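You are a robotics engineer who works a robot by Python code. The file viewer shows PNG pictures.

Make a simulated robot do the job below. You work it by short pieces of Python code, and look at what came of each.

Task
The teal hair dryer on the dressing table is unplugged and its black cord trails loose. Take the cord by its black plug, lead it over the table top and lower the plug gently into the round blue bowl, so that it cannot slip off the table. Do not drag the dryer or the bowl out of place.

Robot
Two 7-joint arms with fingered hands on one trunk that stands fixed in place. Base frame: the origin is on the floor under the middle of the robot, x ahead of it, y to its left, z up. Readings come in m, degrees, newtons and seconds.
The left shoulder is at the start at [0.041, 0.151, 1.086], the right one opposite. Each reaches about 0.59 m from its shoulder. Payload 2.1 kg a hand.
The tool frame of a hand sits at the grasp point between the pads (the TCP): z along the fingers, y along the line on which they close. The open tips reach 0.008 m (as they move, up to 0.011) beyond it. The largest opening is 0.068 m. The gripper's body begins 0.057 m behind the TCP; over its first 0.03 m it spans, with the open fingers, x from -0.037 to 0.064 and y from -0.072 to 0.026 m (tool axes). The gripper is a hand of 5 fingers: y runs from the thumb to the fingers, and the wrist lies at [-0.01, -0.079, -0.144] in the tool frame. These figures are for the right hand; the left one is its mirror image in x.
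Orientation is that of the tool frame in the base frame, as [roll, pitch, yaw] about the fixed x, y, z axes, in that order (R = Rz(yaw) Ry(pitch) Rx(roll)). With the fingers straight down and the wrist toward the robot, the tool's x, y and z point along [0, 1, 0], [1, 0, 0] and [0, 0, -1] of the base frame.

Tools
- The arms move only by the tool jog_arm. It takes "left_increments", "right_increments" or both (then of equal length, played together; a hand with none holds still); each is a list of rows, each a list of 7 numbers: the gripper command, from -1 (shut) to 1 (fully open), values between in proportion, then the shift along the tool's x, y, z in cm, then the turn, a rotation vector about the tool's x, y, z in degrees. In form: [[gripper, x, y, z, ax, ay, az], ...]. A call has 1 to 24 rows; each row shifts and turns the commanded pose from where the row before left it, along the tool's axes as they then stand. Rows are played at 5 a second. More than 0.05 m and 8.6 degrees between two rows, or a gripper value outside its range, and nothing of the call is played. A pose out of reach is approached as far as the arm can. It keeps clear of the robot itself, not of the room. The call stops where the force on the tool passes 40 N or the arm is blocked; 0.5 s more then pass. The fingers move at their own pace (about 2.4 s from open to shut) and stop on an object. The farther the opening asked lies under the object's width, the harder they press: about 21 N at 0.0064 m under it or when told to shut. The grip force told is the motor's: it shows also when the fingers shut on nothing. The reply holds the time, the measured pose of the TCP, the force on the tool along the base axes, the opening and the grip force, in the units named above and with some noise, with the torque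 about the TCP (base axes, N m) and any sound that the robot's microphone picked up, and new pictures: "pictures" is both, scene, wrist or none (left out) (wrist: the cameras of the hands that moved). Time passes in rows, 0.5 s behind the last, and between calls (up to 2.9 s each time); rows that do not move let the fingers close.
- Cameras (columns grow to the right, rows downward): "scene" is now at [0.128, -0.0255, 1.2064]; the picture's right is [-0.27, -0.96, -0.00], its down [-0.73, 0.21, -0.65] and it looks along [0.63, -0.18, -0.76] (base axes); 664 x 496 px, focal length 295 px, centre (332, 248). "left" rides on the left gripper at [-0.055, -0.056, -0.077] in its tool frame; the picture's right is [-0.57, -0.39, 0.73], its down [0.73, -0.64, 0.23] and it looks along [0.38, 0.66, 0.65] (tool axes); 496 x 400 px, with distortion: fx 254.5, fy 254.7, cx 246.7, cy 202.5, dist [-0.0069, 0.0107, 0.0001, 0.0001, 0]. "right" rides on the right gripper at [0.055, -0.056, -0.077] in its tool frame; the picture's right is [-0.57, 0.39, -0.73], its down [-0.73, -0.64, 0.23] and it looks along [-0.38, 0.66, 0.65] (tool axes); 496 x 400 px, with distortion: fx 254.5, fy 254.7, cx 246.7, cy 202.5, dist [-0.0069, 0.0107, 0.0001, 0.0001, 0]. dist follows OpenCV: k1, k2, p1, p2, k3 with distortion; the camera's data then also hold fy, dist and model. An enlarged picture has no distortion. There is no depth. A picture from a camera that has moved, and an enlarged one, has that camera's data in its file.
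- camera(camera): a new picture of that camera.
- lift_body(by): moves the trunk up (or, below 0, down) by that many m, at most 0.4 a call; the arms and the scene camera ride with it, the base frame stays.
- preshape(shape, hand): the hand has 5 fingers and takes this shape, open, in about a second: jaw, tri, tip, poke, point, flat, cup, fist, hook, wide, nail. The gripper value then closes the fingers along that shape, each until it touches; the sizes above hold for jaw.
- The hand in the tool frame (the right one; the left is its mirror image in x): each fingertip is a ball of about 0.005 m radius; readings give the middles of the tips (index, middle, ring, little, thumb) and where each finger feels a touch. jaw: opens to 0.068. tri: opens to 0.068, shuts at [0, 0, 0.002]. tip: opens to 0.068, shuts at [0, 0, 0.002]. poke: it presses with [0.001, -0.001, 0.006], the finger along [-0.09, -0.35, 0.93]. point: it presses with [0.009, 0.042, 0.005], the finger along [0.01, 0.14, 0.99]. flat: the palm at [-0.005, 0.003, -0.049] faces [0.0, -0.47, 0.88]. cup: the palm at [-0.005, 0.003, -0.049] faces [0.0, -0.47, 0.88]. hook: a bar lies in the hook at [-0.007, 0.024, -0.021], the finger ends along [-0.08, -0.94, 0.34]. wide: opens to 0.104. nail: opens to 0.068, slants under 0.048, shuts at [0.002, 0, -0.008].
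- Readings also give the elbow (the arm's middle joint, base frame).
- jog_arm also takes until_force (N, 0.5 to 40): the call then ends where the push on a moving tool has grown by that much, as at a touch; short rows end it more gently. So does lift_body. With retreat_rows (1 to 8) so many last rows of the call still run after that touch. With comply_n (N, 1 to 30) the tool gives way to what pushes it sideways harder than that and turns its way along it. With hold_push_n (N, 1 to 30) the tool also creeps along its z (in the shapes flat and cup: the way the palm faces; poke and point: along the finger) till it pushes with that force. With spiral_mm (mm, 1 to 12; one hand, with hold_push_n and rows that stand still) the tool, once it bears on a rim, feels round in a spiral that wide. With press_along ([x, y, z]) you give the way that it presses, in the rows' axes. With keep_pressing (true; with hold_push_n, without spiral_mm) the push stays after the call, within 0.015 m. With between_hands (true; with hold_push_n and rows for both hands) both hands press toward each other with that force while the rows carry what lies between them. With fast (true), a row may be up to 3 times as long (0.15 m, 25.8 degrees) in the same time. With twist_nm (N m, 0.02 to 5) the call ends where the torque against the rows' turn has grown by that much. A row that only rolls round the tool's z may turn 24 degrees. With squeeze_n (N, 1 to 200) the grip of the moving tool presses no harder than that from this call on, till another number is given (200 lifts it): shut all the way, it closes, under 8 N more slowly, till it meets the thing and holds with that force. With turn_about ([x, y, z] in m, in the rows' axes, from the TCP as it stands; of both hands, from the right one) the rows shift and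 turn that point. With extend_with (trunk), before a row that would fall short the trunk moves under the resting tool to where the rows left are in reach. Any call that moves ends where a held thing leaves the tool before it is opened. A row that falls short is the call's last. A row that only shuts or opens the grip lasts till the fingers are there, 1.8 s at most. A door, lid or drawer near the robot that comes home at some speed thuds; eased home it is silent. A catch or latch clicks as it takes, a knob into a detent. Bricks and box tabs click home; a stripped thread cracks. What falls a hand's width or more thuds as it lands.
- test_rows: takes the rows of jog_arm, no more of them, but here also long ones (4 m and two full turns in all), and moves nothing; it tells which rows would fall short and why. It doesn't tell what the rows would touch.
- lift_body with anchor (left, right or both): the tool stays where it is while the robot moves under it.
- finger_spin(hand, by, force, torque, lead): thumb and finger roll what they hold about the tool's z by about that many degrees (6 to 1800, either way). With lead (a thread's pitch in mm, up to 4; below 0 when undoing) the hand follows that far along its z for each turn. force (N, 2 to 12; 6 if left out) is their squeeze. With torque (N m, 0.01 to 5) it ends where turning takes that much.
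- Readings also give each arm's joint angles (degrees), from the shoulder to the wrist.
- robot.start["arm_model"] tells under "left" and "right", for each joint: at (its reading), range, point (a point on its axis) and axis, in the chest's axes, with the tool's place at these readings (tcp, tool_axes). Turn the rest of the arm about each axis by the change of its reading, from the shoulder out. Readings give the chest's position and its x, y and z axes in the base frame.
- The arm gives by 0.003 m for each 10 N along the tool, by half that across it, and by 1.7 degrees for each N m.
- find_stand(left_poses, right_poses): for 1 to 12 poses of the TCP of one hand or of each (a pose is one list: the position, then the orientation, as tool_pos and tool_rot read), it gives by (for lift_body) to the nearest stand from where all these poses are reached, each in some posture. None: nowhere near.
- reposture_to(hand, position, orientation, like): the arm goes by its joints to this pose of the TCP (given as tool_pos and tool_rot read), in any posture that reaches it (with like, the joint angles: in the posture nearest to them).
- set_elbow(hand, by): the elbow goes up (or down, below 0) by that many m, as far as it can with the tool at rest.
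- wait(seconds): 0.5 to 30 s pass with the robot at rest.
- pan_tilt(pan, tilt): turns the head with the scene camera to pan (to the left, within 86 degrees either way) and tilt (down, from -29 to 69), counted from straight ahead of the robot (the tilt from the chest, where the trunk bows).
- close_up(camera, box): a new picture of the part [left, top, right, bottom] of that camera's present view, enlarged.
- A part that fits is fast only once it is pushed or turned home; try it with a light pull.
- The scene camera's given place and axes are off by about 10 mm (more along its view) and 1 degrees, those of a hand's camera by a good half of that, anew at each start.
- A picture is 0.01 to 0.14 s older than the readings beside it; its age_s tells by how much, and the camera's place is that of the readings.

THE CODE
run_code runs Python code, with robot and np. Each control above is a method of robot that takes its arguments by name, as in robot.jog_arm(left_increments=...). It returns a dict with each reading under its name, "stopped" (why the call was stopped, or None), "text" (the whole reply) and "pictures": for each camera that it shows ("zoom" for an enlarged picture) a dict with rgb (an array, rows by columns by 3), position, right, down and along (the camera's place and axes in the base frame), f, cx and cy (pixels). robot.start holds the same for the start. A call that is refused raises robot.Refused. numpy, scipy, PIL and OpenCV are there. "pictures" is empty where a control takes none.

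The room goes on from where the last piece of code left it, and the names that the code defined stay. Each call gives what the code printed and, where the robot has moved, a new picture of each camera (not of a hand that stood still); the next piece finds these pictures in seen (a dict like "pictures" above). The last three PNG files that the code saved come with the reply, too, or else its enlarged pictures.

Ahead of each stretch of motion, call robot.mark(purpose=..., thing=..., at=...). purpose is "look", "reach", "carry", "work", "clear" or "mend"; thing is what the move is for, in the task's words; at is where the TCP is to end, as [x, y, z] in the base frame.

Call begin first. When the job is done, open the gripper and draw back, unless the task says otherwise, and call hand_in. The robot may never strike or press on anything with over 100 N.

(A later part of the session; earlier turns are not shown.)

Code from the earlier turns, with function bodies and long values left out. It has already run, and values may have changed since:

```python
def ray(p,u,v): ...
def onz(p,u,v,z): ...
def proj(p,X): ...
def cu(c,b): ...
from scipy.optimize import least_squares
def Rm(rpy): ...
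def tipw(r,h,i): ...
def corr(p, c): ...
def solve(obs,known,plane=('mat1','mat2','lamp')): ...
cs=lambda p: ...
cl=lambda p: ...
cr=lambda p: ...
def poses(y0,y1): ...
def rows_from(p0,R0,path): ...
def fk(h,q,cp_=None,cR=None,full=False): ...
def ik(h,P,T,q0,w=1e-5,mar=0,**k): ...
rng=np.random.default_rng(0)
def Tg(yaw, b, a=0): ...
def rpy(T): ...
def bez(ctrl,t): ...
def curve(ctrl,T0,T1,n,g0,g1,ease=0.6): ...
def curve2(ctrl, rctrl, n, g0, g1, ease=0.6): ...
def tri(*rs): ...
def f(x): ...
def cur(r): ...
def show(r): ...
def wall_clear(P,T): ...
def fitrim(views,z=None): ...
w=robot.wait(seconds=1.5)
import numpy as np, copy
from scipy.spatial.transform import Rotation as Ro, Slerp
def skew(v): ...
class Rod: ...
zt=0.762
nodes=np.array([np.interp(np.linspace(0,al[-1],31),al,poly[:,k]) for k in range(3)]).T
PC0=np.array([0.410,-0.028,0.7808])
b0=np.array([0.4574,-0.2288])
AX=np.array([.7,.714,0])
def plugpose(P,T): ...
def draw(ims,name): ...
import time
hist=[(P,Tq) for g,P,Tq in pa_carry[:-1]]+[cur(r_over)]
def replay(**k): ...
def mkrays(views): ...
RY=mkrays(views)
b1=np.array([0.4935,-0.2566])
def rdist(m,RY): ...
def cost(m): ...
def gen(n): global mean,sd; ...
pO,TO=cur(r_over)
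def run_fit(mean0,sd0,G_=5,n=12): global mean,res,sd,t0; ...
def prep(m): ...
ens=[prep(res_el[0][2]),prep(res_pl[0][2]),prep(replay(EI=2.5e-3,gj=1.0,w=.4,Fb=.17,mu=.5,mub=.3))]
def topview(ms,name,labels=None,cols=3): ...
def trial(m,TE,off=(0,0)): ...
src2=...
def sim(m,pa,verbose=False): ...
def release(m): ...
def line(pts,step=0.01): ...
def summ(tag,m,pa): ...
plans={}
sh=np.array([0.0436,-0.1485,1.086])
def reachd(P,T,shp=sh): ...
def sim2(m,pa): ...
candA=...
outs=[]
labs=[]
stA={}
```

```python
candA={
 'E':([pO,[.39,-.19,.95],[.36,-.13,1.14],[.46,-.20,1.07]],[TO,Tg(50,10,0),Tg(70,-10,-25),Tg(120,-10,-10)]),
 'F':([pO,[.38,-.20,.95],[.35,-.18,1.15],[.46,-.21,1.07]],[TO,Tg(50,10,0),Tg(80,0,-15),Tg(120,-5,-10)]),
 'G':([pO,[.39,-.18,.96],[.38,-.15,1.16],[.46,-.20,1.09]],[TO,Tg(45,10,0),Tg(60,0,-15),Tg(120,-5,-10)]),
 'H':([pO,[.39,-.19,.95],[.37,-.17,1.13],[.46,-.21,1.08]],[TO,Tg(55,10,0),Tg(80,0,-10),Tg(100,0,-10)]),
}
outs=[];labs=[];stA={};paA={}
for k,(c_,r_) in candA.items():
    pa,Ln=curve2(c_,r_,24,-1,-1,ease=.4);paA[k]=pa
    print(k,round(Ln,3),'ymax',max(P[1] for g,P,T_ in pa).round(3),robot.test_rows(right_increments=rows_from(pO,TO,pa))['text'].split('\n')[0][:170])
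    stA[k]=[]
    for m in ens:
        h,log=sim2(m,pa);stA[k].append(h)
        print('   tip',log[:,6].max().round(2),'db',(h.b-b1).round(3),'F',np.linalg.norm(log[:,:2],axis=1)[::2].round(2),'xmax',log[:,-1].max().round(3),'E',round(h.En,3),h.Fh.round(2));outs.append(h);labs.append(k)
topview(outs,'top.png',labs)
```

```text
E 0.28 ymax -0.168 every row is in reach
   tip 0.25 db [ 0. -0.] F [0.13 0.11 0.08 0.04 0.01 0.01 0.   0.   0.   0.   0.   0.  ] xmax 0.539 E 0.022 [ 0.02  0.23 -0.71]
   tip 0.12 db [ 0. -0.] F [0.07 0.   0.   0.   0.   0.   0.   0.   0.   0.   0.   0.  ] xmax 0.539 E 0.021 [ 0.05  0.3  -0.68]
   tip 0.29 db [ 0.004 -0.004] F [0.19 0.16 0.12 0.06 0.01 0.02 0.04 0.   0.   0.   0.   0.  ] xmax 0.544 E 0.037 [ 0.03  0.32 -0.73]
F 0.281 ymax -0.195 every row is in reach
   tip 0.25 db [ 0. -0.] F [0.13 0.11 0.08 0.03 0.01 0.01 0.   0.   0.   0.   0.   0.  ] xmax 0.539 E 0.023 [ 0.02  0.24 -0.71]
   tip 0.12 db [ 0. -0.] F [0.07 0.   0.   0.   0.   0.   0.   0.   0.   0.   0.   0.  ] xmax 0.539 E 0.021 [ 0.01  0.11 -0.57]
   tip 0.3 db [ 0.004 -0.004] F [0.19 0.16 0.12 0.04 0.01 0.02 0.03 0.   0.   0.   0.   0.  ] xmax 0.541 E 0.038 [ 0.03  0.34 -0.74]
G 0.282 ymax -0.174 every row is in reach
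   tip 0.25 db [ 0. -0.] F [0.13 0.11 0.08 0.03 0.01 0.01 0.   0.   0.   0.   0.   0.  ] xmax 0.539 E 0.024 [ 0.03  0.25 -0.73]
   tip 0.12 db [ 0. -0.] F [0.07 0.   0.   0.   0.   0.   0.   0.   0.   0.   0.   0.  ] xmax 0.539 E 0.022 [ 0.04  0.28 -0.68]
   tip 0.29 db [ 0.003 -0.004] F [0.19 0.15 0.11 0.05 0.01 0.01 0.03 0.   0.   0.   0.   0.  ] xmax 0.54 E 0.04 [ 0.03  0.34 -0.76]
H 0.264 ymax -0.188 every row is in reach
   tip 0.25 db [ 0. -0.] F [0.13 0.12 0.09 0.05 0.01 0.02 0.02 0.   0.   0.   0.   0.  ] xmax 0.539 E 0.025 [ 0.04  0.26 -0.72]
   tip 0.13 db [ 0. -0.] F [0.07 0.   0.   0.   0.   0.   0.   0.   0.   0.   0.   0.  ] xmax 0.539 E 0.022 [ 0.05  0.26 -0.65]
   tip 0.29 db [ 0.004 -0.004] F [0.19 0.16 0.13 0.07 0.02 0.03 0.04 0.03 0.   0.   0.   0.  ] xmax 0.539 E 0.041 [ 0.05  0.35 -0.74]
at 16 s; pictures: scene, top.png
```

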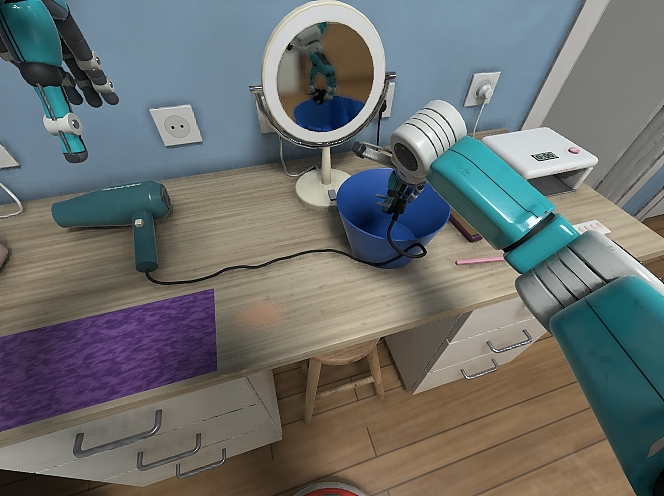

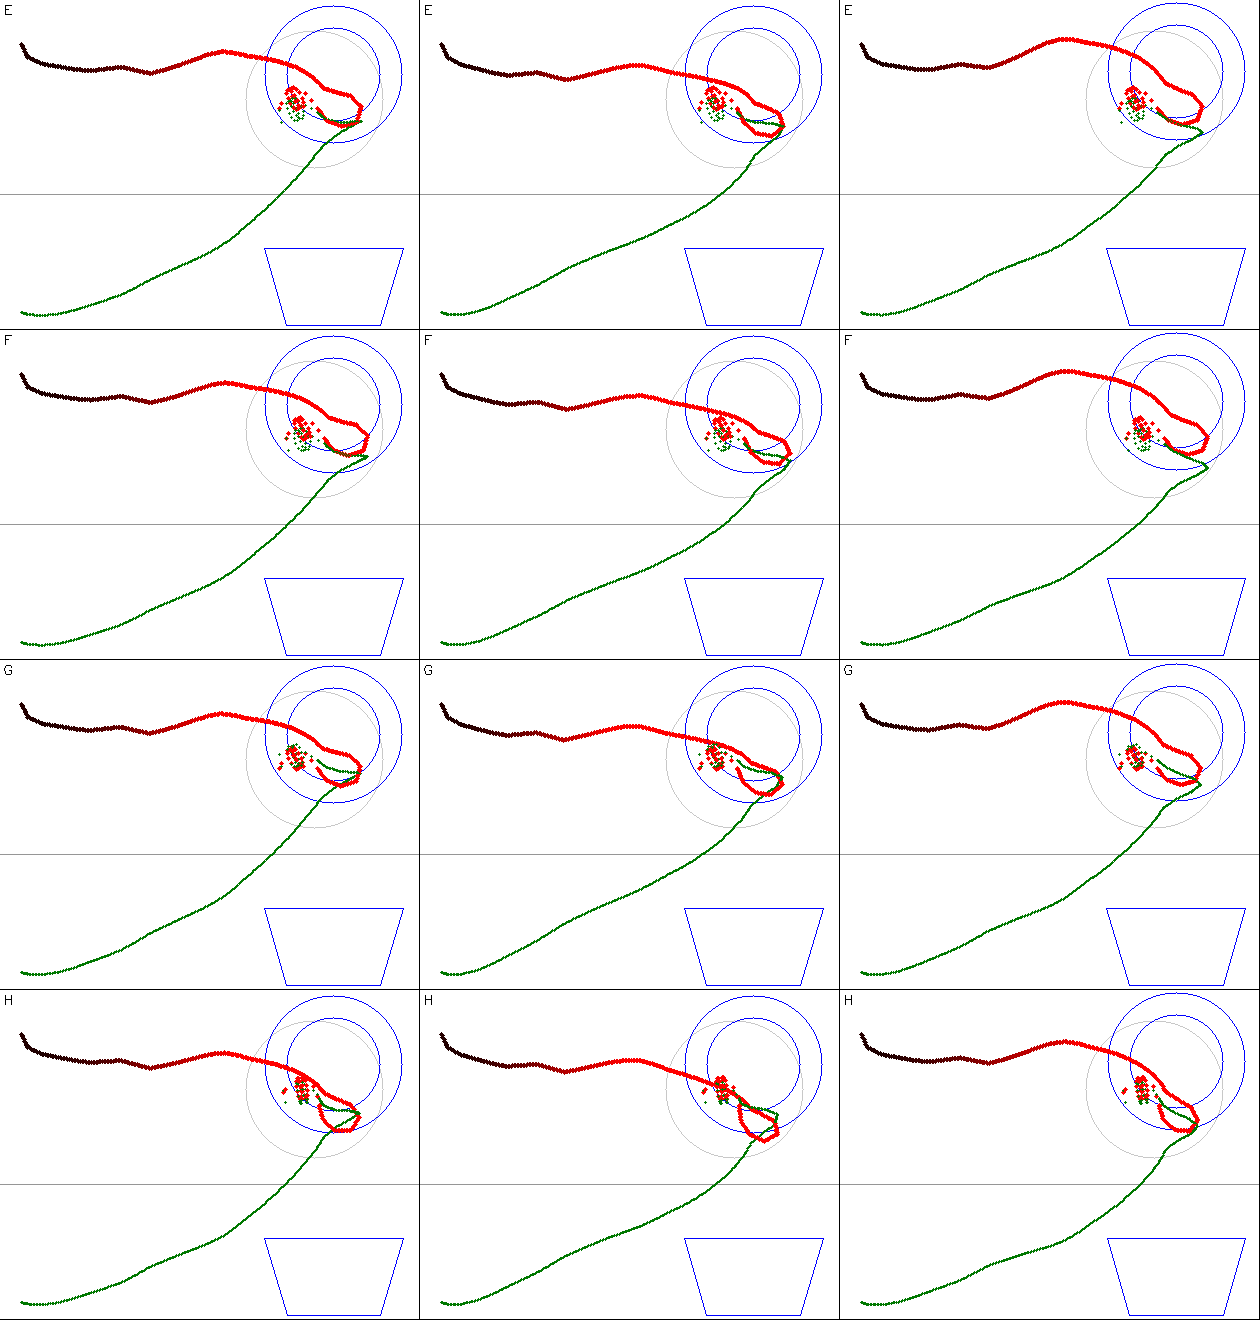

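```python
hand=np.array([[x,y,z] for x in(-.037,.064) for y in (-.072,.026) for z in (-.057,-.087)]+[[0.008,.036,.006],[-.035,.036,0],[0,-.036,.007],[0.03,0,0.01]])
def wall_clear(P,T,bc_):
    w=P+hand@T.T;rr=np.interp(w[:,2],[0.767,0.872],[.066,.096]);return rr-np.linalg.norm(w[:,:2]-bc_,axis=1)
def offs(T,ox,oy):
    xv=T[:2,0]/np.linalg.norm(T[:2,0]);yv=T[:2,1]/np.linalg.norm(T[:2,1]);return ox*xv+oy*yv
pT,TT=paA['F'][-1][1:]
outs=[];labs=[]
for yaw,b,a,o1,o2 in [(125,10,0,(.02,.035),(.015,.02)),(110,10,0,(.02,.035),(.015,.02)),(135,12,0,(.02,.035),(.02,.018)),(125,20,0,(.02,.035),(.03,.015))]:
    TE=Tg(yaw,b,a);w1=np.r_[b1+offs(TE,*o1),.93];w2=np.r_[w1[:2],.86];w3=np.r_[b1+offs(TE,*o2),.79]
    pa=line([(pT,TT),(w1+[0,0,.05],TE),(w2,TE),(w3,TE)])
    print(yaw,b,a,w3,wall_clear(w3,TE,b1).round(3),robot.find_stand(right_poses=[list(map(float,w))+rpy(TE) for w in (w1,w2,w3)])['text'],round(reachd(w2,TE,sh-[0,0,.1]),3))
    for m in stA['F']:
        h,f_=summ('  ',m,pa);outs.append(f_);labs.append(str((yaw,b,a)))
topview(outs,'top.png',labs)
```

```text
125 10 0 [ 0.5013 -0.2328  0.79  ] [0.026 0.032 0.031 0.036 0.006 0.014 0.01  0.018 0.01  0.012 0.048 0.021] by: None 0.447
   tip 0.13 maxdb 0.046 held db [ 0.033 -0.031] Fh [ 0.05  0.31 -0.11] | db [ 0.033 -0.029] plug [0.001 0.035 0.029] F [-0.01  0.14 -0.61] tip -0.02 E 0.008
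   tip 0.34 maxdb 0.046 held db [ 0.029 -0.035] Fh [0.06 0.57 0.24] | db [ 0.029 -0.035] plug [0.014 0.031 0.024] F [-0.01  0.07 -0.56] tip -0.07 E 0.011
   tip 0.11 maxdb 0.051 held db [ 0.038 -0.034] Fh [ 0.09  0.45 -0.1 ] | db [ 0.038 -0.032] plug [-0.01   0.044  0.03 ] F [-0.    0.15 -0.57] tip -0.02 E 0.012
110 10 0 [ 0.5072 -0.2357  0.79  ] [0.026 0.032 0.031 0.036 0.006 0.014 0.01  0.018 0.01  0.012 0.048 0.021] by: None 0.436
   tip 0.09 maxdb 0.046 held db [ 0.027 -0.032] Fh [ 0.12  0.27 -0.15] | db [ 0.027 -0.03 ] plug [0.013 0.036 0.03 ] F [-0.01  0.15 -0.62] tip 0.02 E 0.008
   tip 0.39 maxdb 0.046 held db [ 0.028 -0.033] Fh [0.12 0.61 0.23] | db [ 0.028 -0.033] plug [0.021 0.027 0.024] F [-0.    0.05 -0.56] tip -0.11 E 0.011
   tip 0.09 maxdb 0.051 held db [ 0.036 -0.034] Fh [ 0.13  0.45 -0.11] | db [ 0.036 -0.031] plug [-0.004  0.044  0.03 ] F [-0.    0.17 -0.58] tip -0.0 E 0.012
135 12 0 [ 0.4921 -0.2297  0.79  ] [0.025 0.031 0.034 0.039 0.003 0.012 0.009 0.018 0.01  0.015 0.043 0.017] by: None 0.459
   tip 0.12 maxdb 0.046 held db [ 0.035 -0.03 ] Fh [ 0.04  0.28 -0.11] | db [ 0.035 -0.029] plug [-0.009  0.035  0.029] F [-0.01  0.13 -0.61] tip -0.04 E 0.008
   tip 0.27 maxdb 0.046 held db [ 0.031 -0.034] Fh [0.07 0.53 0.23] | db [ 0.031 -0.034] plug [0.002 0.033 0.024] F [-0.01  0.06 -0.56] tip -0.11 E 0.011
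   tip 0.13 maxdb 0.051 held db [ 0.039 -0.033] Fh [ 0.06  0.4  -0.12] | db [ 0.039 -0.032] plug [-0.018  0.041  0.03 ] F [ 0.01  0.16 -0.58] tip -0.01 E 0.012
125 20 0 [ 0.4886 -0.2234  0.79  ] [0.022 0.026 0.037 0.039 0.003 0.013 0.012 0.023 0.007 0.018 0.032 0.009] by: None 0.466
   tip 0.14 maxdb 0.046 held db [ 0.032 -0.03 ] Fh [ 0.13  0.25 -0.03] | db [ 0.032 -0.029] plug [-0.007  0.042  0.028] F [-0.01  0.13 -0.62] tip 0.0 E 0.008
   tip 0.35 maxdb 0.046 held db [ 0.029 -0.03 ] Fh [0.15 0.44 0.39] | db [ 0.029 -0.03 ] plug [0.001 0.036 0.024] F [-0.    0.04 -0.55] tip -0.15 E 0.011
   tip 0.21 maxdb 0.051 held db [ 0.038 -0.033] Fh [ 0.1   0.38 -0.04] | db [ 0.038 -0.028] plug [-0.013  0.041  0.028] F [ 0.01  0.17 -0.59] tip 0.01 E 0.013
at 16 s; pictures: scene, top.png
```

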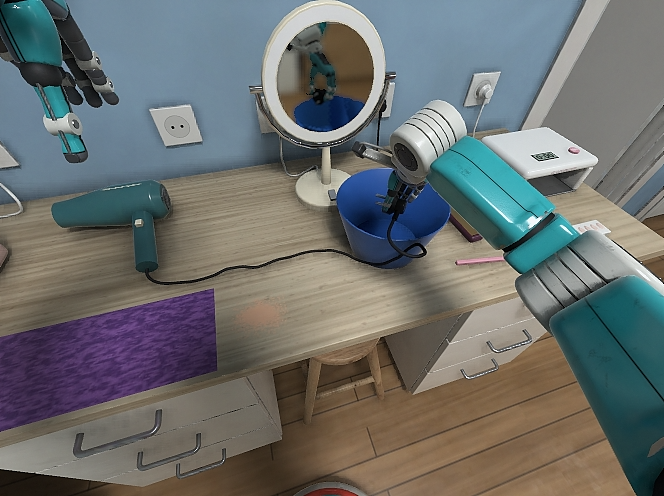

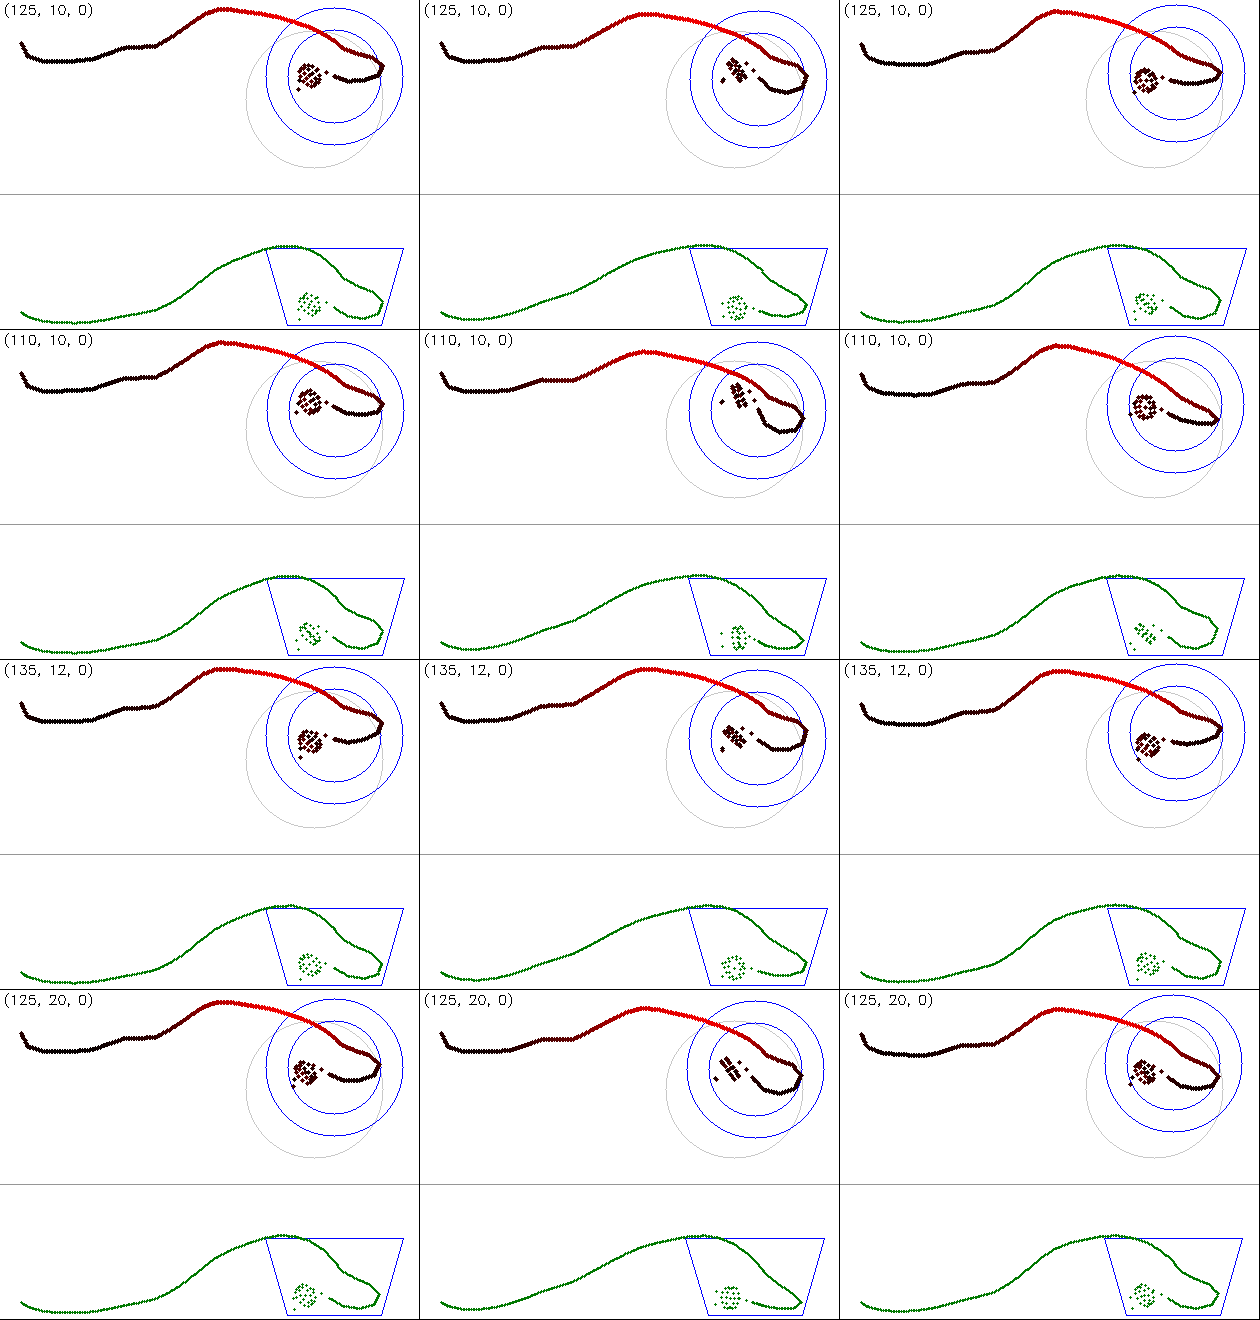

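```python
for z in (.79,.86,.93):
    print(z,[(x,robot.find_stand(right_poses=[[x,-.23,z,180,0,90],[.42,-.23,z,180,0,90]])['text'][4:]) for x in (.5,.51,.52,.53,.54,.56)])
outs=[];labs=[]
for yaw,b,a,o1,o2 in [(100,8,0,(.018,.025),(.015,.018)),(110,0,0,(.012,.03),(.008,.02)),(90,10,0,(.02,.025),(.018,.018)),(105,5,-5,(.012,.03),(.008,.022))]:
    TE=Tg(yaw,b,a);w1=np.r_[b1+offs(TE,*o1),.91];w2=np.r_[w1[:2],.86];w3=np.r_[b1+offs(TE,*o2),.79]
    pa=line([(pT,TT),(np.array([.505,-.23,.97]),Tg(120,-5,-10)),(w1,TE),(w2,TE),(w3,TE)])
    print(yaw,b,a,w3,wall_clear(w3,TE,b1).round(3),robot.find_stand(right_poses=[list(map(float,w))+rpy(TE) for w in (w1,w2,w3)])['text'],round(reachd(w2,TE,sh-[0,0,.1]),3))
    for m in stA['F']:
        h,f_=summ('  ',m,pa);outs.append(f_);labs.append(str((yaw,b,a)))
topview(outs,'top.png',labs)
```

```text
0.79 [(0.5, '-0.2'), (0.51, '-0.2'), (0.52, '-0.2'), (0.53, '-0.2'), (0.54, 'None'), (0.56, 'None')]
0.86 [(0.5, '-0.1'), (0.51, '-0.1'), (0.52, '-0.1'), (0.53, 'None'), (0.54, 'None'), (0.56, 'None')]
0.93 [(0.5, '0.0'), (0.51, '0.0'), (0.52, 'None'), (0.53, 'None'), (0.54, 'None'), (0.56, 'None')]
100 8 0 [ 0.5086 -0.2387  0.79  ] [0.026 0.032 0.034 0.04  0.002 0.011 0.008 0.016 0.012 0.014 0.047 0.021] by: None 0.419
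   tip 0.11 maxdb 0.046 held db [ 0.023 -0.033] Fh [ 0.13  0.28 -0.15] | db [ 0.023 -0.03 ] plug [0.018 0.035 0.03 ] F [-0.01  0.15 -0.61] tip 0.03 E 0.008
   tip 0.28 maxdb 0.046 held db [ 0.022 -0.032] Fh [0.18 0.54 0.22] | db [ 0.022 -0.032] plug [0.028 0.022 0.024] F [-0.    0.04 -0.56] tip -0.13 E 0.012
   tip 0.09 maxdb 0.051 held db [ 0.034 -0.034] Fh [ 0.14  0.43 -0.13] | db [ 0.034 -0.031] plug [-0.001  0.044  0.03 ] F [ 0.    0.17 -0.58] tip -0.0 E 0.012
110 0 0 [ 0.5096 -0.2422  0.79  ] [0.029 0.036 0.034 0.042 0.    0.007 0.003 0.011 0.013 0.01  0.053 0.027] by: None 0.422
   tip 0.11 maxdb 0.046 held db [ 0.03  -0.032] Fh [ 0.1   0.33 -0.14] | db [ 0.029 -0.03 ] plug [0.012 0.033 0.03 ] F [-0.    0.15 -0.61] tip -0.01 E 0.008
   tip 0.27 maxdb 0.046 held db [ 0.025 -0.037] Fh [0.1  0.57 0.21] | db [ 0.025 -0.037] plug [0.026 0.023 0.025] F [-0.01  0.1  -0.57] tip -0.02 E 0.011
   tip 0.07 maxdb 0.051 held db [ 0.035 -0.035] Fh [ 0.12  0.46 -0.13] | db [ 0.035 -0.032] plug [-0.002  0.045  0.03 ] F [-0.    0.17 -0.57] tip -0.0 E 0.012
90 10 0 [ 0.5115 -0.2386  0.79  ] [0.026 0.032 0.034 0.04  0.002 0.011 0.008 0.017 0.011 0.014 0.044 0.019] by: None 0.415
   tip 0.1 maxdb 0.046 held db [ 0.02  -0.033] Fh [ 0.13  0.27 -0.14] | db [ 0.02 -0.03] plug [0.027 0.039 0.029] F [-0.    0.15 -0.62] tip 0.08 E 0.009
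   tip 0.28 maxdb 0.046 held db [ 0.024 -0.03 ] Fh [0.19 0.43 0.3 ] | db [ 0.024 -0.03 ] plug [0.028 0.02  0.024] F [-0.    0.04 -0.56] tip -0.12 E 0.012
   tip 0.09 maxdb 0.051 held db [ 0.034 -0.033] Fh [ 0.15  0.39 -0.16] | db [ 0.034 -0.03 ] plug [0.002 0.043 0.03 ] F [-0.    0.16 -0.59] tip 0.01 E 0.012
105 5 -5 [ 0.5126 -0.2432  0.79  ] [0.022 0.027 0.034 0.041 0.002 0.01  0.012 0.02  0.011 0.009 0.054 0.026] by: None 0.416
   tip 0.11 maxdb 0.046 held db [ 0.026 -0.033] Fh [ 0.12  0.31 -0.14] | db [ 0.026 -0.03 ] plug [0.019 0.034 0.03 ] F [-0.01  0.16 -0.61] tip 0.04 E 0.008
   tip 0.28 maxdb 0.046 held db [ 0.025 -0.037] Fh [0.12 0.63 0.34] | db [ 0.025 -0.037] plug [0.029 0.023 0.024] F [-0.    0.06 -0.56] tip -0.09 E 0.012
   tip 0.07 maxdb 0.051 held db [ 0.033 -0.036] Fh [ 0.12  0.49 -0.11] | db [ 0.033 -0.033] plug [0.    0.044 0.029] F [-0.    0.17 -0.57] tip -0.01 E 0.013
at 16 s; pictures: scene, top.png
```

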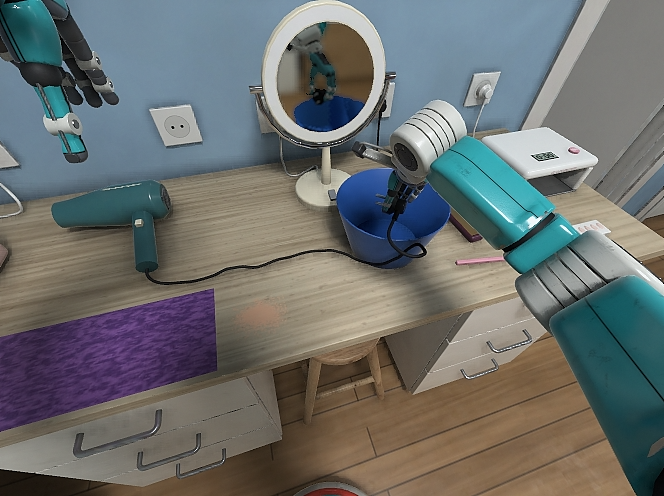

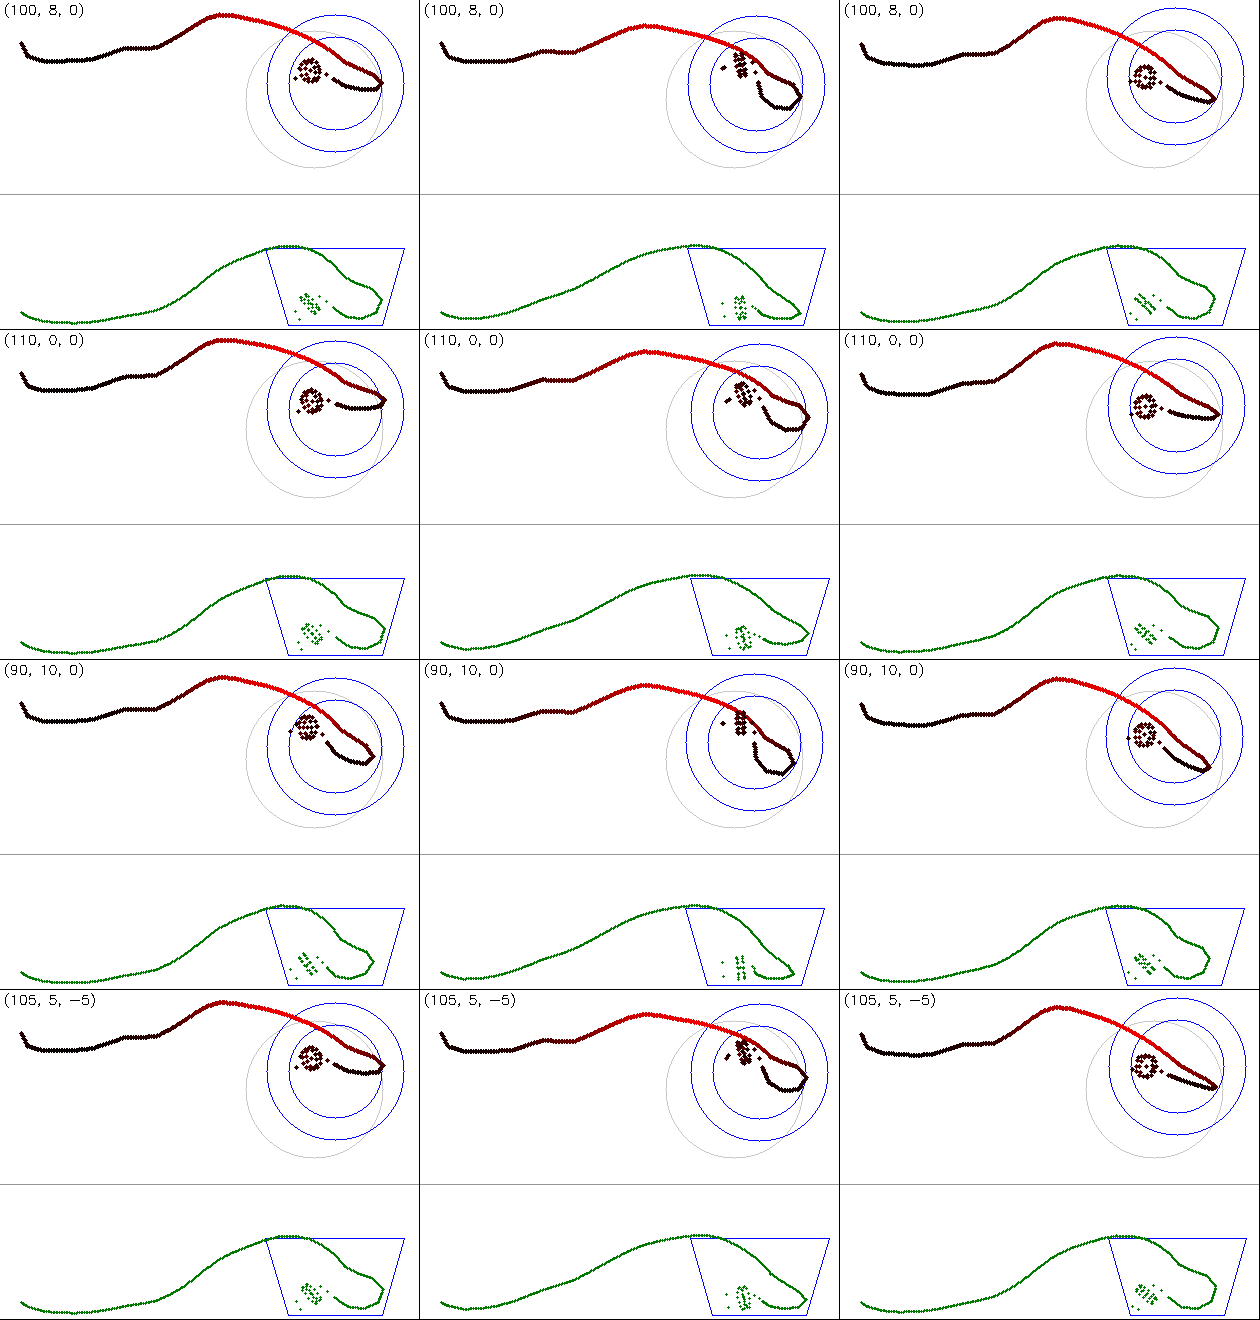

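```python
outs=[];labs=[]
for ytop in (95,110):
    TT=Tg(ytop,0,-10);TE=Tg(92,6,-3)
    pa1,_=curve2([pO,[.395,-.20,.93],[.375,-.19,1.02],[.40,-.195,1.07]],[TO,Tg(48,11,2),Tg(55,7,-4),Tg(72,3,-9)],14,-1,-1,ease=.6)
    pa2,_=curve2([pa1[-1][1],[.42,-.20,1.10],[.48,-.22,1.10],[.50,-.23,1.02]],[pa1[-1][2],Tg(ytop,0,-10),TT,Tg((ytop+92)/2,2,-9)],10,-1,-1,ease=.6)
    w1=np.r_[b1+offs(TE,.016,.022),.95];w2=np.r_[w1[:2],.85];w3=np.r_[b1+offs(TE,.016,.012),.79]
    pa3=line([pa2[-1][1:],(w1,TE)],.02)
    print(w1,w3,robot.test_rows(right_increments=rows_from(pO,TO,pa1[1::2]+pa2+pa3))['text'].split('\n')[0][:200])
    for m in ens:
        h,f_=summ('  ',m,pa1+pa2+pa3+line([(w1,TE),(w2,TE),(w3,TE)]));outs.append(h);labs.append(str(ytop))
topview(outs,'top.png',labs)
```

```text
[ 0.5148 -0.2398  0.95  ] [ 0.5048 -0.2402  0.79  ] every row is in reach
   tip 0.25 maxdb 0.046 held db [ 0.028 -0.031] Fh [ 0.12  0.27 -0.18] | db [ 0.028 -0.027] plug [0.011 0.034 0.03 ] F [-0.    0.15 -0.62] tip -0.01 E 0.008
   tip 0.42 maxdb 0.047 held db [ 0.018 -0.031] Fh [0.21 0.48 0.23] | db [ 0.018 -0.031] plug [0.028 0.02  0.024] F [-0.    0.05 -0.56] tip -0.11 E 0.012
   tip 0.29 maxdb 0.052 held db [ 0.028 -0.035] Fh [ 0.16  0.4  -0.15] | db [ 0.028 -0.031] plug [0.001 0.043 0.03 ] F [ 0.    0.17 -0.58] tip 0.01 E 0.012
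[ 0.5148 -0.2398  0.95  ] [ 0.5048 -0.2402  0.79  ] every row is in reach
   tip 0.25 maxdb 0.046 held db [ 0.028 -0.031] Fh [ 0.12  0.27 -0.18] | db [ 0.028 -0.027] plug [0.011 0.034 0.03 ] F [-0.    0.15 -0.62] tip -0.01 E 0.008
   tip 0.37 maxdb 0.046 held db [ 0.018 -0.031] Fh [0.2  0.48 0.25] | db [ 0.018 -0.031] plug [0.028 0.02  0.024] F [-0.    0.05 -0.56] tip -0.12 E 0.012
   tip 0.29 maxdb 0.052 held db [ 0.028 -0.035] Fh [ 0.16  0.4  -0.15] | db [ 0.028 -0.031] plug [0.001 0.043 0.03 ] F [ 0.    0.17 -0.58] tip 0.01 E 0.012
at 16 s; pictures: scene, top.png
```

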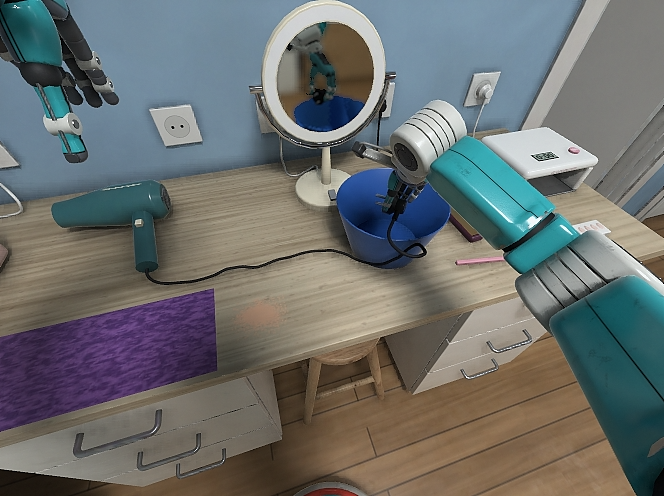

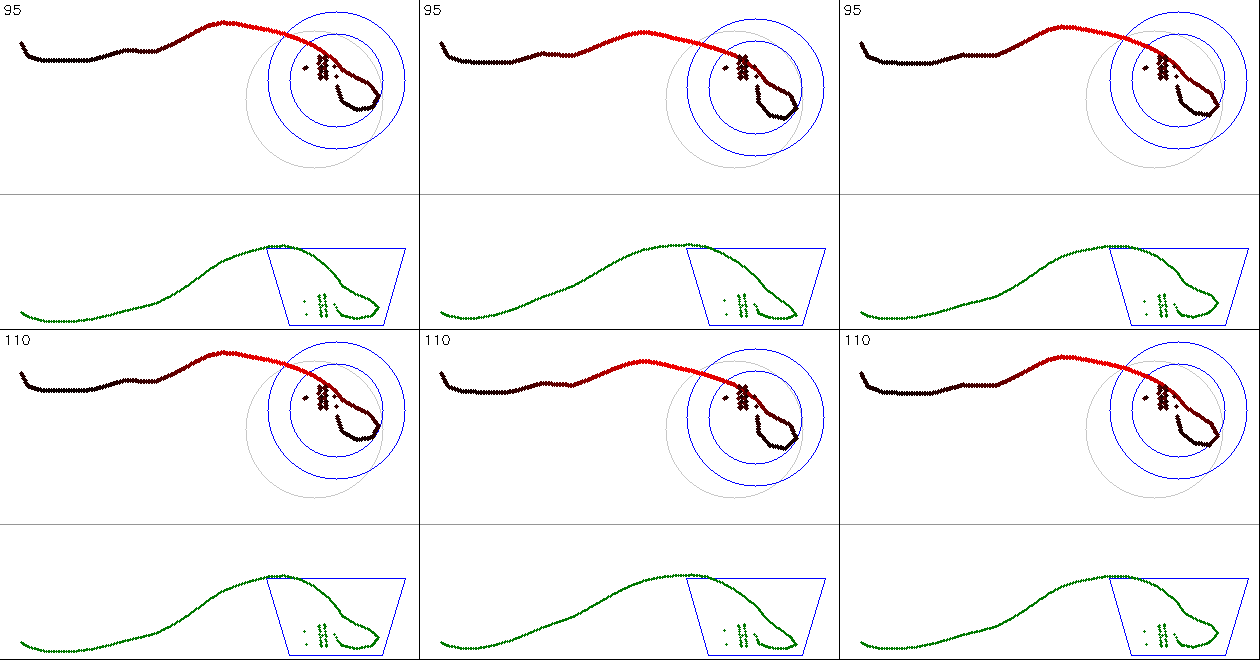

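```python
pa1,_=curve2([pO,[.395,-.20,.93],[.365,-.185,1.04],[.415,-.198,1.08]],[TO,Tg(48,11,2),Tg(56,7,-5),Tg(85,0,-10)],18,-1,-1,ease=.6)
p,T=cur(w)
rows=rows_from(p,T,pa1);print(robot.test_rows(right_increments=rows)['text'].split('\n')[0])
robot.mark(purpose='mend',thing='black cord',at=[float(v) for v in pa1[-1][1]])
r=robot.jog_arm(right_increments=rows,pictures='both');show(r)
hist+=[(P,Tq) for g,P,Tq in pa1[:-1]]+[cur(r)]
ens2=[sim2(m,pa1)[0] for m in ens]
Sn=robot.camera(camera='scene')['pictures']['scene'];Ln_=robot.camera(camera='left')['pictures']['left'];Rn=robot.camera(camera='right')['pictures']['right']
draw([(cs(Sn),ens2[0]),(cl(Ln_),ens2[0]),(cs(Sn),ens2[1]),(cl(Ln_),ens2[1])],'fit.png')
```

```text
every row is in reach
time_s: 19.7
right_tool_pos: [0.416, -0.1984, 1.0804]
right_tool_rot: [170.2, -0.2, 85.3]
right_contact_force: [-0.5, 0.7, -1.7]
right_torque: [0.02, -0.01, -0.01]
right_gripper_width: 0.0281
right_gripper_force: 11.4
right_shape: jaw
right_fingertips: [[0.0033, 0.0194, 0.0016], [-0.008, 0.0192, 0.0026], [-0.018, 0.0149, 0.0008], [-0.0275, 0.0157, -0.0078], [-0.0004, -0.0208, 0.0018]]
right_touch: [[0.0039, 0.0177, 0.0022], [-0.0055, 0.0184, 0.0026], [-0.0172, 0.0131, 0.0007], -, [-0.0017, -0.0194, 0.0018]]
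right_joint angles: [85.5, 49.3, -41.8, 104.4, 54.7, -98.8, 40.8]
right_elbow: [0.1999, -0.3038, 1.0767]
right joints allow a turn about the tool's z of: [120.0, -110.0]
at 20 s; pictures: scene, right, fit.png
```

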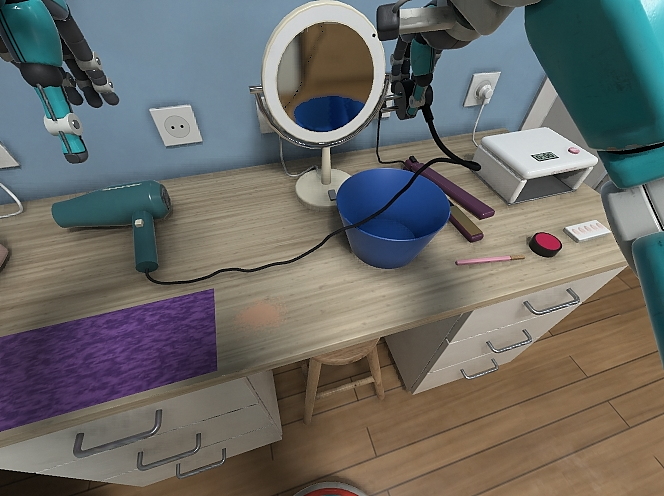

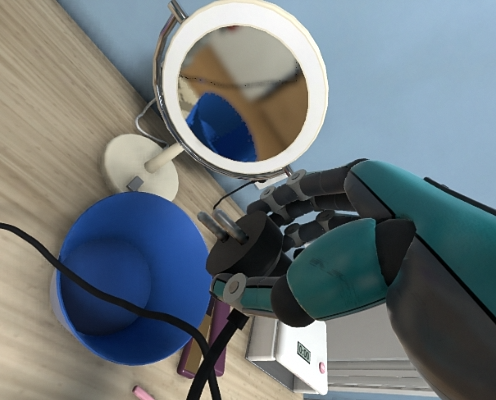

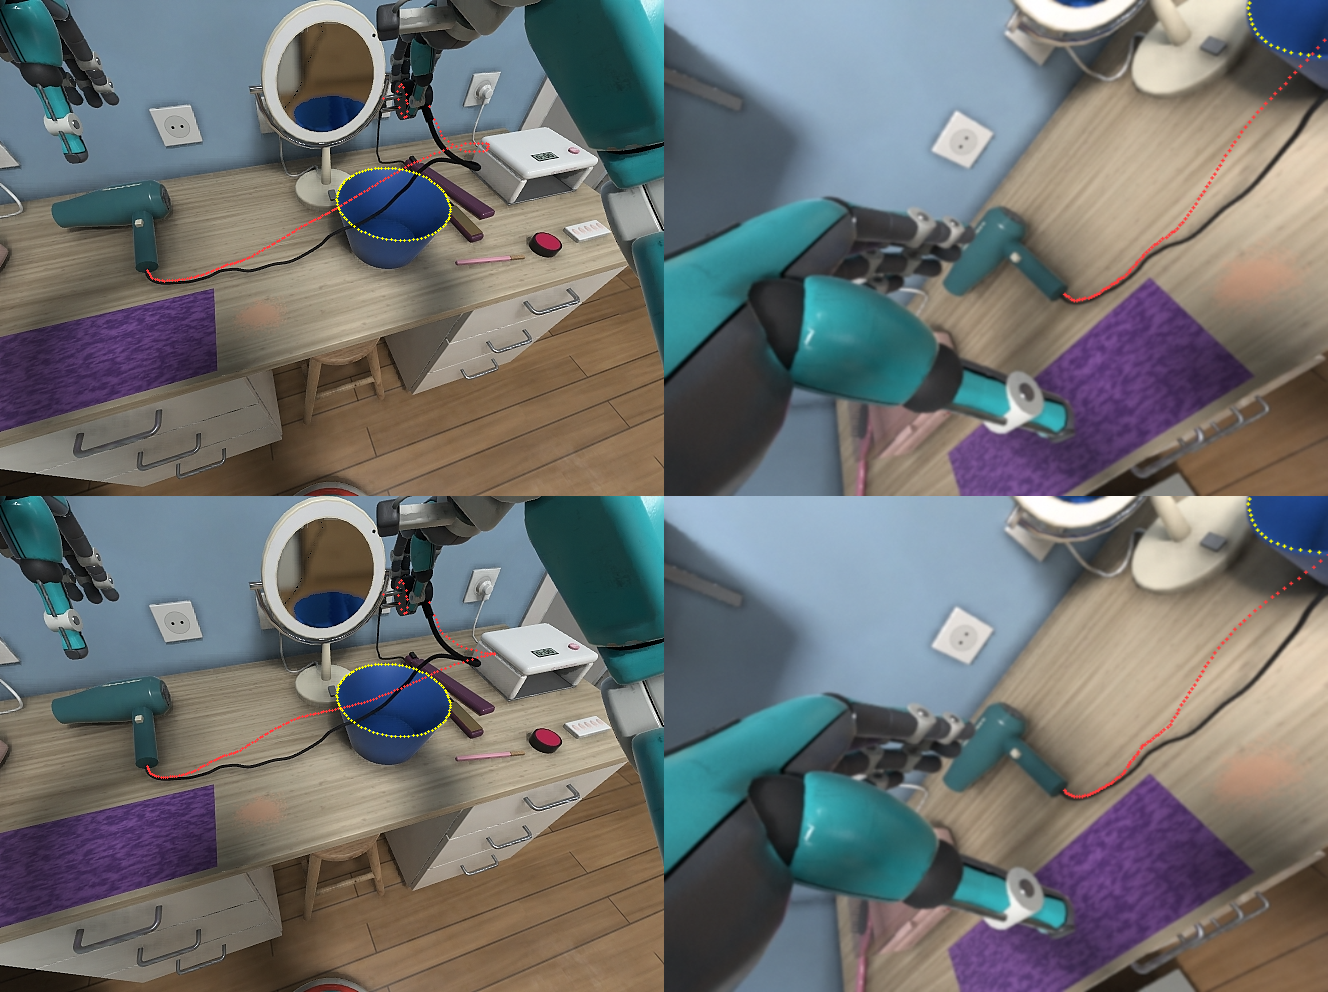

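```python
r_top=r
J1=cu('scene',[310,80,510,260])
J2=cu('scene',[135,190,365,310])
J3=cu('right',[0,190,260,400])
```

```text
at 20 s; pictures: 155_zoom.png, 156_zoom.png, 157_zoom.png
```

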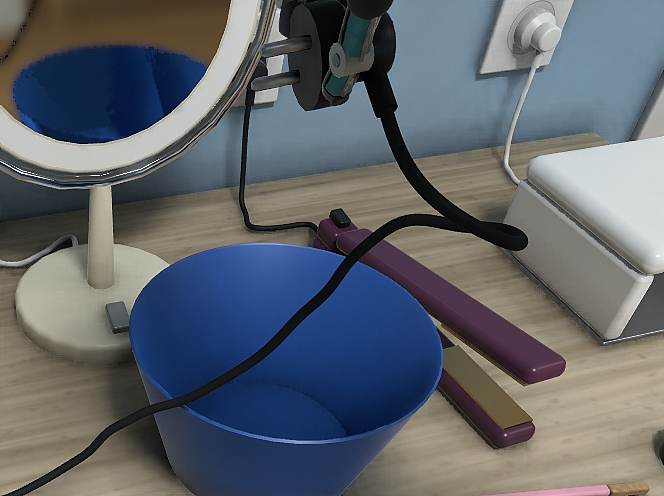

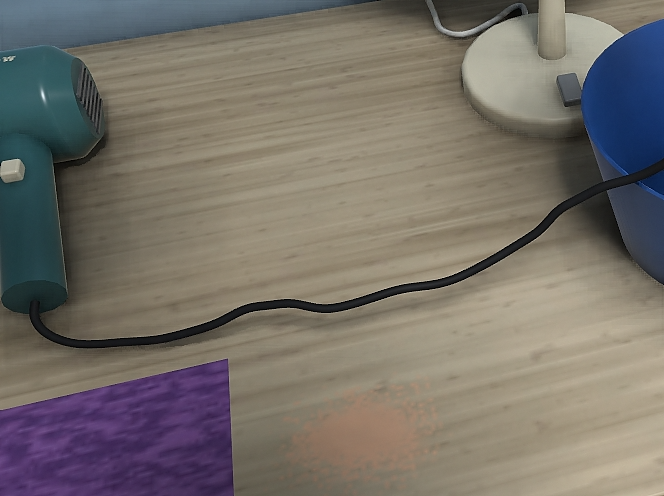

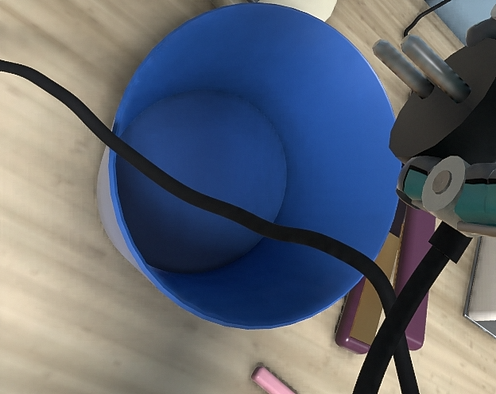

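```python
J4=cu('left',[276,60,496,260])
J5=cu('scene',[315,200,385,255])
```

```text
at 20 s; pictures: 158_zoom.png, 159_zoom.png
```

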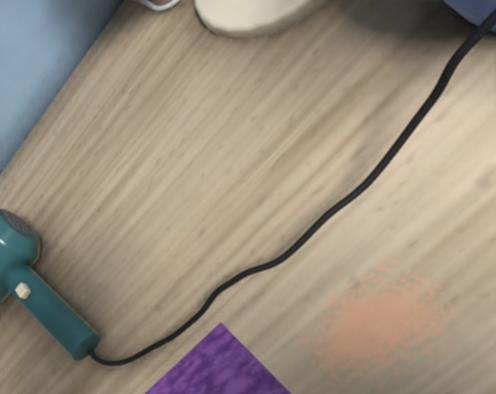

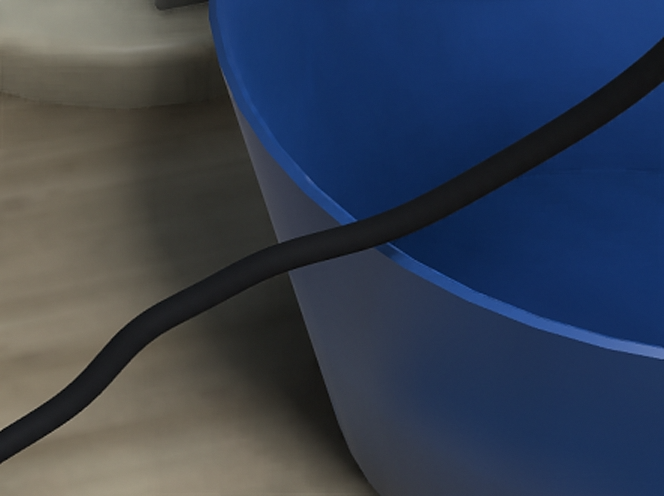

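```python
trJ1=[(386,112),(398,150),(422,188),(455,215),(490,229),(520,240),(480,231),(440,222),(410,220),(385,231),(352,258),(330,289),(300,316),(265,353),(220,381),(180,401),(150,410),(110,430),(85,455),(50,477),(12,495)]
trJ2=[(555,212),(535,233),(490,261),(445,282),(400,290),(360,302),(325,308),(285,303),(245,310),(210,326),(160,338),(100,344),(60,339),(38,322)]
trJ3=[(0,66),(30,74),(70,100),(110,140),(150,169),(190,196),(235,212),(280,233),(320,240),(365,267),(388,298),(408,390),(443,252),(410,300),(385,345),(366,392)]
trJ4=[(95,356),(115,362),(150,349),(190,322),(215,292),(245,272),(280,260),(310,232),(335,207),(365,186),(400,143),(435,95),(455,60),(492,20)]
RY2=mkrays([(cs(J1),trJ1),(cs(J2),trJ2),(cr(J3),trJ3),(cl(J4),trJ4)])
def recon(X0,RY,end):
    n=len(X0)
    def f(x):
        Xn=x[:-1].reshape(n,3);d=np.diff(Xn,axis=0)
        a=np.cross(Xn[None,:-1]-RY[0][:,None],RY[1][:,None]);b=np.cross(d[None],RY[1][:,None])
        t=np.clip(-(a*b).sum(2)/(b*b).sum(2),0,1);v=a+t[:,:,None]*b;k=np.linalg.norm(v,axis=2).argmin(1)
        return np.r_[v[np.arange(len(k)),k].ravel(),3*(np.linalg.norm(d,axis=1)-x[-1]),.15*np.diff(Xn,2,axis=0).ravel(),Xn[0]-nodes[0],Xn[-1]-end]
    s=least_squares(f,np.r_[X0.ravel(),.024],max_nfev=60);return s.x[:-1].reshape(n,3),s.x[-1]*(n-1),s.cost
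p,T=cur(r)
X2,L2,c2=recon(ens2[0].X[:-1],RY2,p+T@np.array([-.0204,-.028,.0068]));print(L2,c2)
for x in X2: print(x.round(3),'rim dist',np.hypot(np.linalg.norm(x[:2]-b1)-.099,x[2]-.872).round(3))
```

```text
0.7191567679085018 4.315320211857698e-05
[0.539 0.192 0.78 ] rim dist 0.364
[0.516 0.184 0.779] rim dist 0.355
[0.502 0.165 0.776] rim dist 0.337
[0.497 0.141 0.776] rim dist 0.314
[0.492 0.118 0.777] rim dist 0.292
[0.487 0.095 0.781] rim dist 0.269
[0.486 0.073 0.79 ] rim dist 0.245
[0.482 0.052 0.8  ] rim dist 0.221
[0.471 0.031 0.806] rim dist 0.201
[0.459 0.01  0.808] rim dist 0.182
[ 0.458 -0.013  0.811] rim dist 0.159
[ 0.457 -0.037  0.815] rim dist 0.136
[ 0.452 -0.06   0.818] rim dist 0.115
[ 0.453 -0.083  0.827] rim dist 0.092
[ 0.451 -0.104  0.837] rim dist 0.069
[ 0.451 -0.12   0.855] rim dist 0.047
[ 0.447 -0.136  0.873] rim dist 0.03
[ 0.437 -0.154  0.886] rim dist 0.023
[ 0.428 -0.172  0.899] rim dist 0.028
[ 0.422 -0.188  0.916] rim dist 0.044
[ 0.415 -0.202  0.934] rim dist 0.062
[ 0.412 -0.213  0.955] rim dist 0.083
[ 0.407 -0.224  0.976] rim dist 0.104
[ 0.406 -0.234  0.997] rim dist 0.126
[ 0.395 -0.249  1.013] rim dist 0.141
[ 0.376 -0.262  1.018] rim dist 0.147
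[ 0.353 -0.267  1.025] rim dist 0.159
[ 0.343 -0.248  1.037] rim dist 0.172
[ 0.35  -0.227  1.045] rim dist 0.18
[ 0.368 -0.215  1.056] rim dist 0.187
[ 0.388 -0.215  1.068] rim dist 0.197
at 20 s; pictures: none, as the robot has not moved
```

```python
src3=src2.replace("Fb=0.3,tf=0.0):","Fb=0.3,tf=0.0,fr=1.0,tw=1.0):").replace("s.hold=None;s.bhold=None;s.N={}","""s.hold=None;s.bhold=None;s.N={};s.tw=tw
        from scipy.ndimage import gaussian_filter1d as gf
        hd=np.unwrap(np.arctan2(t[:,1],t[:,0]));s.omr=np.zeros((s.n,3));s.omr[1:,2]=-(1-min(fr,1))*gf(np.diff(hd),1.2)""")
src3=src3.replace("M=np.einsum('nij,nj->ni',K,om);s.En=.5*np.sum(M*om)","M=np.einsum('nij,nj->ni',K,om-s.omr);s.En=.5*np.sum(M*(om-s.omr))")
src3=src3.replace("wv=s.tf/np.maximum(np.linalg.norm(om-om0,axis=1),eps*5);K=K+wv[:,None,None]*np.eye(3);M=M+wv[:,None]*(om-om0)","Q=np.eye(3)+(s.tw**2-1)*s.t[:,:,None]*s.t[:,None,:];Qd=np.einsum('nij,nj->ni',Q,om-om0);wv=s.tf/np.maximum(np.sqrt((Qd*(om-om0)).sum(1)),eps*3);K=K+wv[:,None,None]*Q;M=M+wv[:,None]*Qd")
open('rod.py','w').write(src3);exec(src3)
def replay2(**k):
    m=Rod(nodes,PC0,AX,zt,b0,**k);m.hold=(PC0,np.eye(3))
    for i in range(12): m.step()
    c0=np.sqrt(((m.X[:-1]-nodes)**2).sum(1).mean())*1000
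    for P,Tq in hist[:22]: m.move(*plugpose(P,Tq),ds=.0035)
    cb=1000*np.linalg.norm(m.b-b1);m=prep(m);c1=np.sqrt((rdist(m,RY)**2).mean())*1000;cf=np.linalg.norm(m.Fh[:2]-[-.22,.09]);m.F1=m.Fh
    for P,Tq in hist[22:40]: m.move(*plugpose(P,Tq),ds=.0035)
    for i in range(8): m.step()
    c2=np.sqrt(((m.X[:-1]-X2)**2).sum(1).mean())*1000;cb2=1000*np.linalg.norm(m.b-b1)
    m.cs=np.array([c0,cb,c1,cf,c2,cb2]);return m.cs@[.3,.15,1,4,.8,.2],m
names=['EI','gj','w','Fb','tf','mu','mub','fr','tw']
class CE:
    def __init__(s,m,sd): s.m=np.log(m);s.sd=np.array(sd);s.res=[]
    def gen(s,n):
        for i in range(n):
            x=s.m+s.sd*rng.standard_normal(len(s.m))
            try: c,m=replay2(**dict(zip(names,np.exp(x))));s.res.append((c,x,m))
            except Exception as e: print(e)
        s.res.sort(key=lambda a:a[0]);E=np.array([a[1] for a in s.res[:5]]);s.m=E.mean(0);s.sd=.7*s.sd+.3*E.std(0)
        print(round(s.res[0][0],1),np.exp(s.res[0][1]),s.res[0][2].cs.round(1))
ceA=CE([6e-4,3,.6,.14,.001,.5,.4,1.0,1],[.6,.6,.4,.4,1,.4,.5,.3,.5])
ceB=CE([6e-4,2,.6,.2,.005,.5,.4,.15,1.5],[.7,.7,.4,.5,.8,.4,.5,.8,.7])
t0=time.time()
for i in range(2): ceA.gen(12)
for i in range(2): ceB.gen(12)
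print(time.time()-t0)
```

```text
17.9 [0.0007 3.3664 0.6673 0.0811 0.0007 0.3411 0.4415 0.8494 0.9782] [ 0.8 15.2  6.2  0.1 10.7  0.6]
17.9 [0.0007 3.3664 0.6673 0.0811 0.0007 0.3411 0.4415 0.8494 0.9782] [ 0.8 15.2  6.2  0.1 10.7  0.6]
40.7 [0.0008 1.8701 0.474  0.057  0.0086 0.5691 0.1673 0.2425 1.485 ] [ 0.4 19.5 15.1  0.1 27.5  0. ]
32.9 [0.0002 2.0091 0.5904 0.0802 0.0059 0.6571 0.2011 0.5365 2.4502] [ 0.1 20.1 11.7  0.2 21.8  0. ]
77.0780656337738
at 20 s; pictures: none, as the robot has not moved
```

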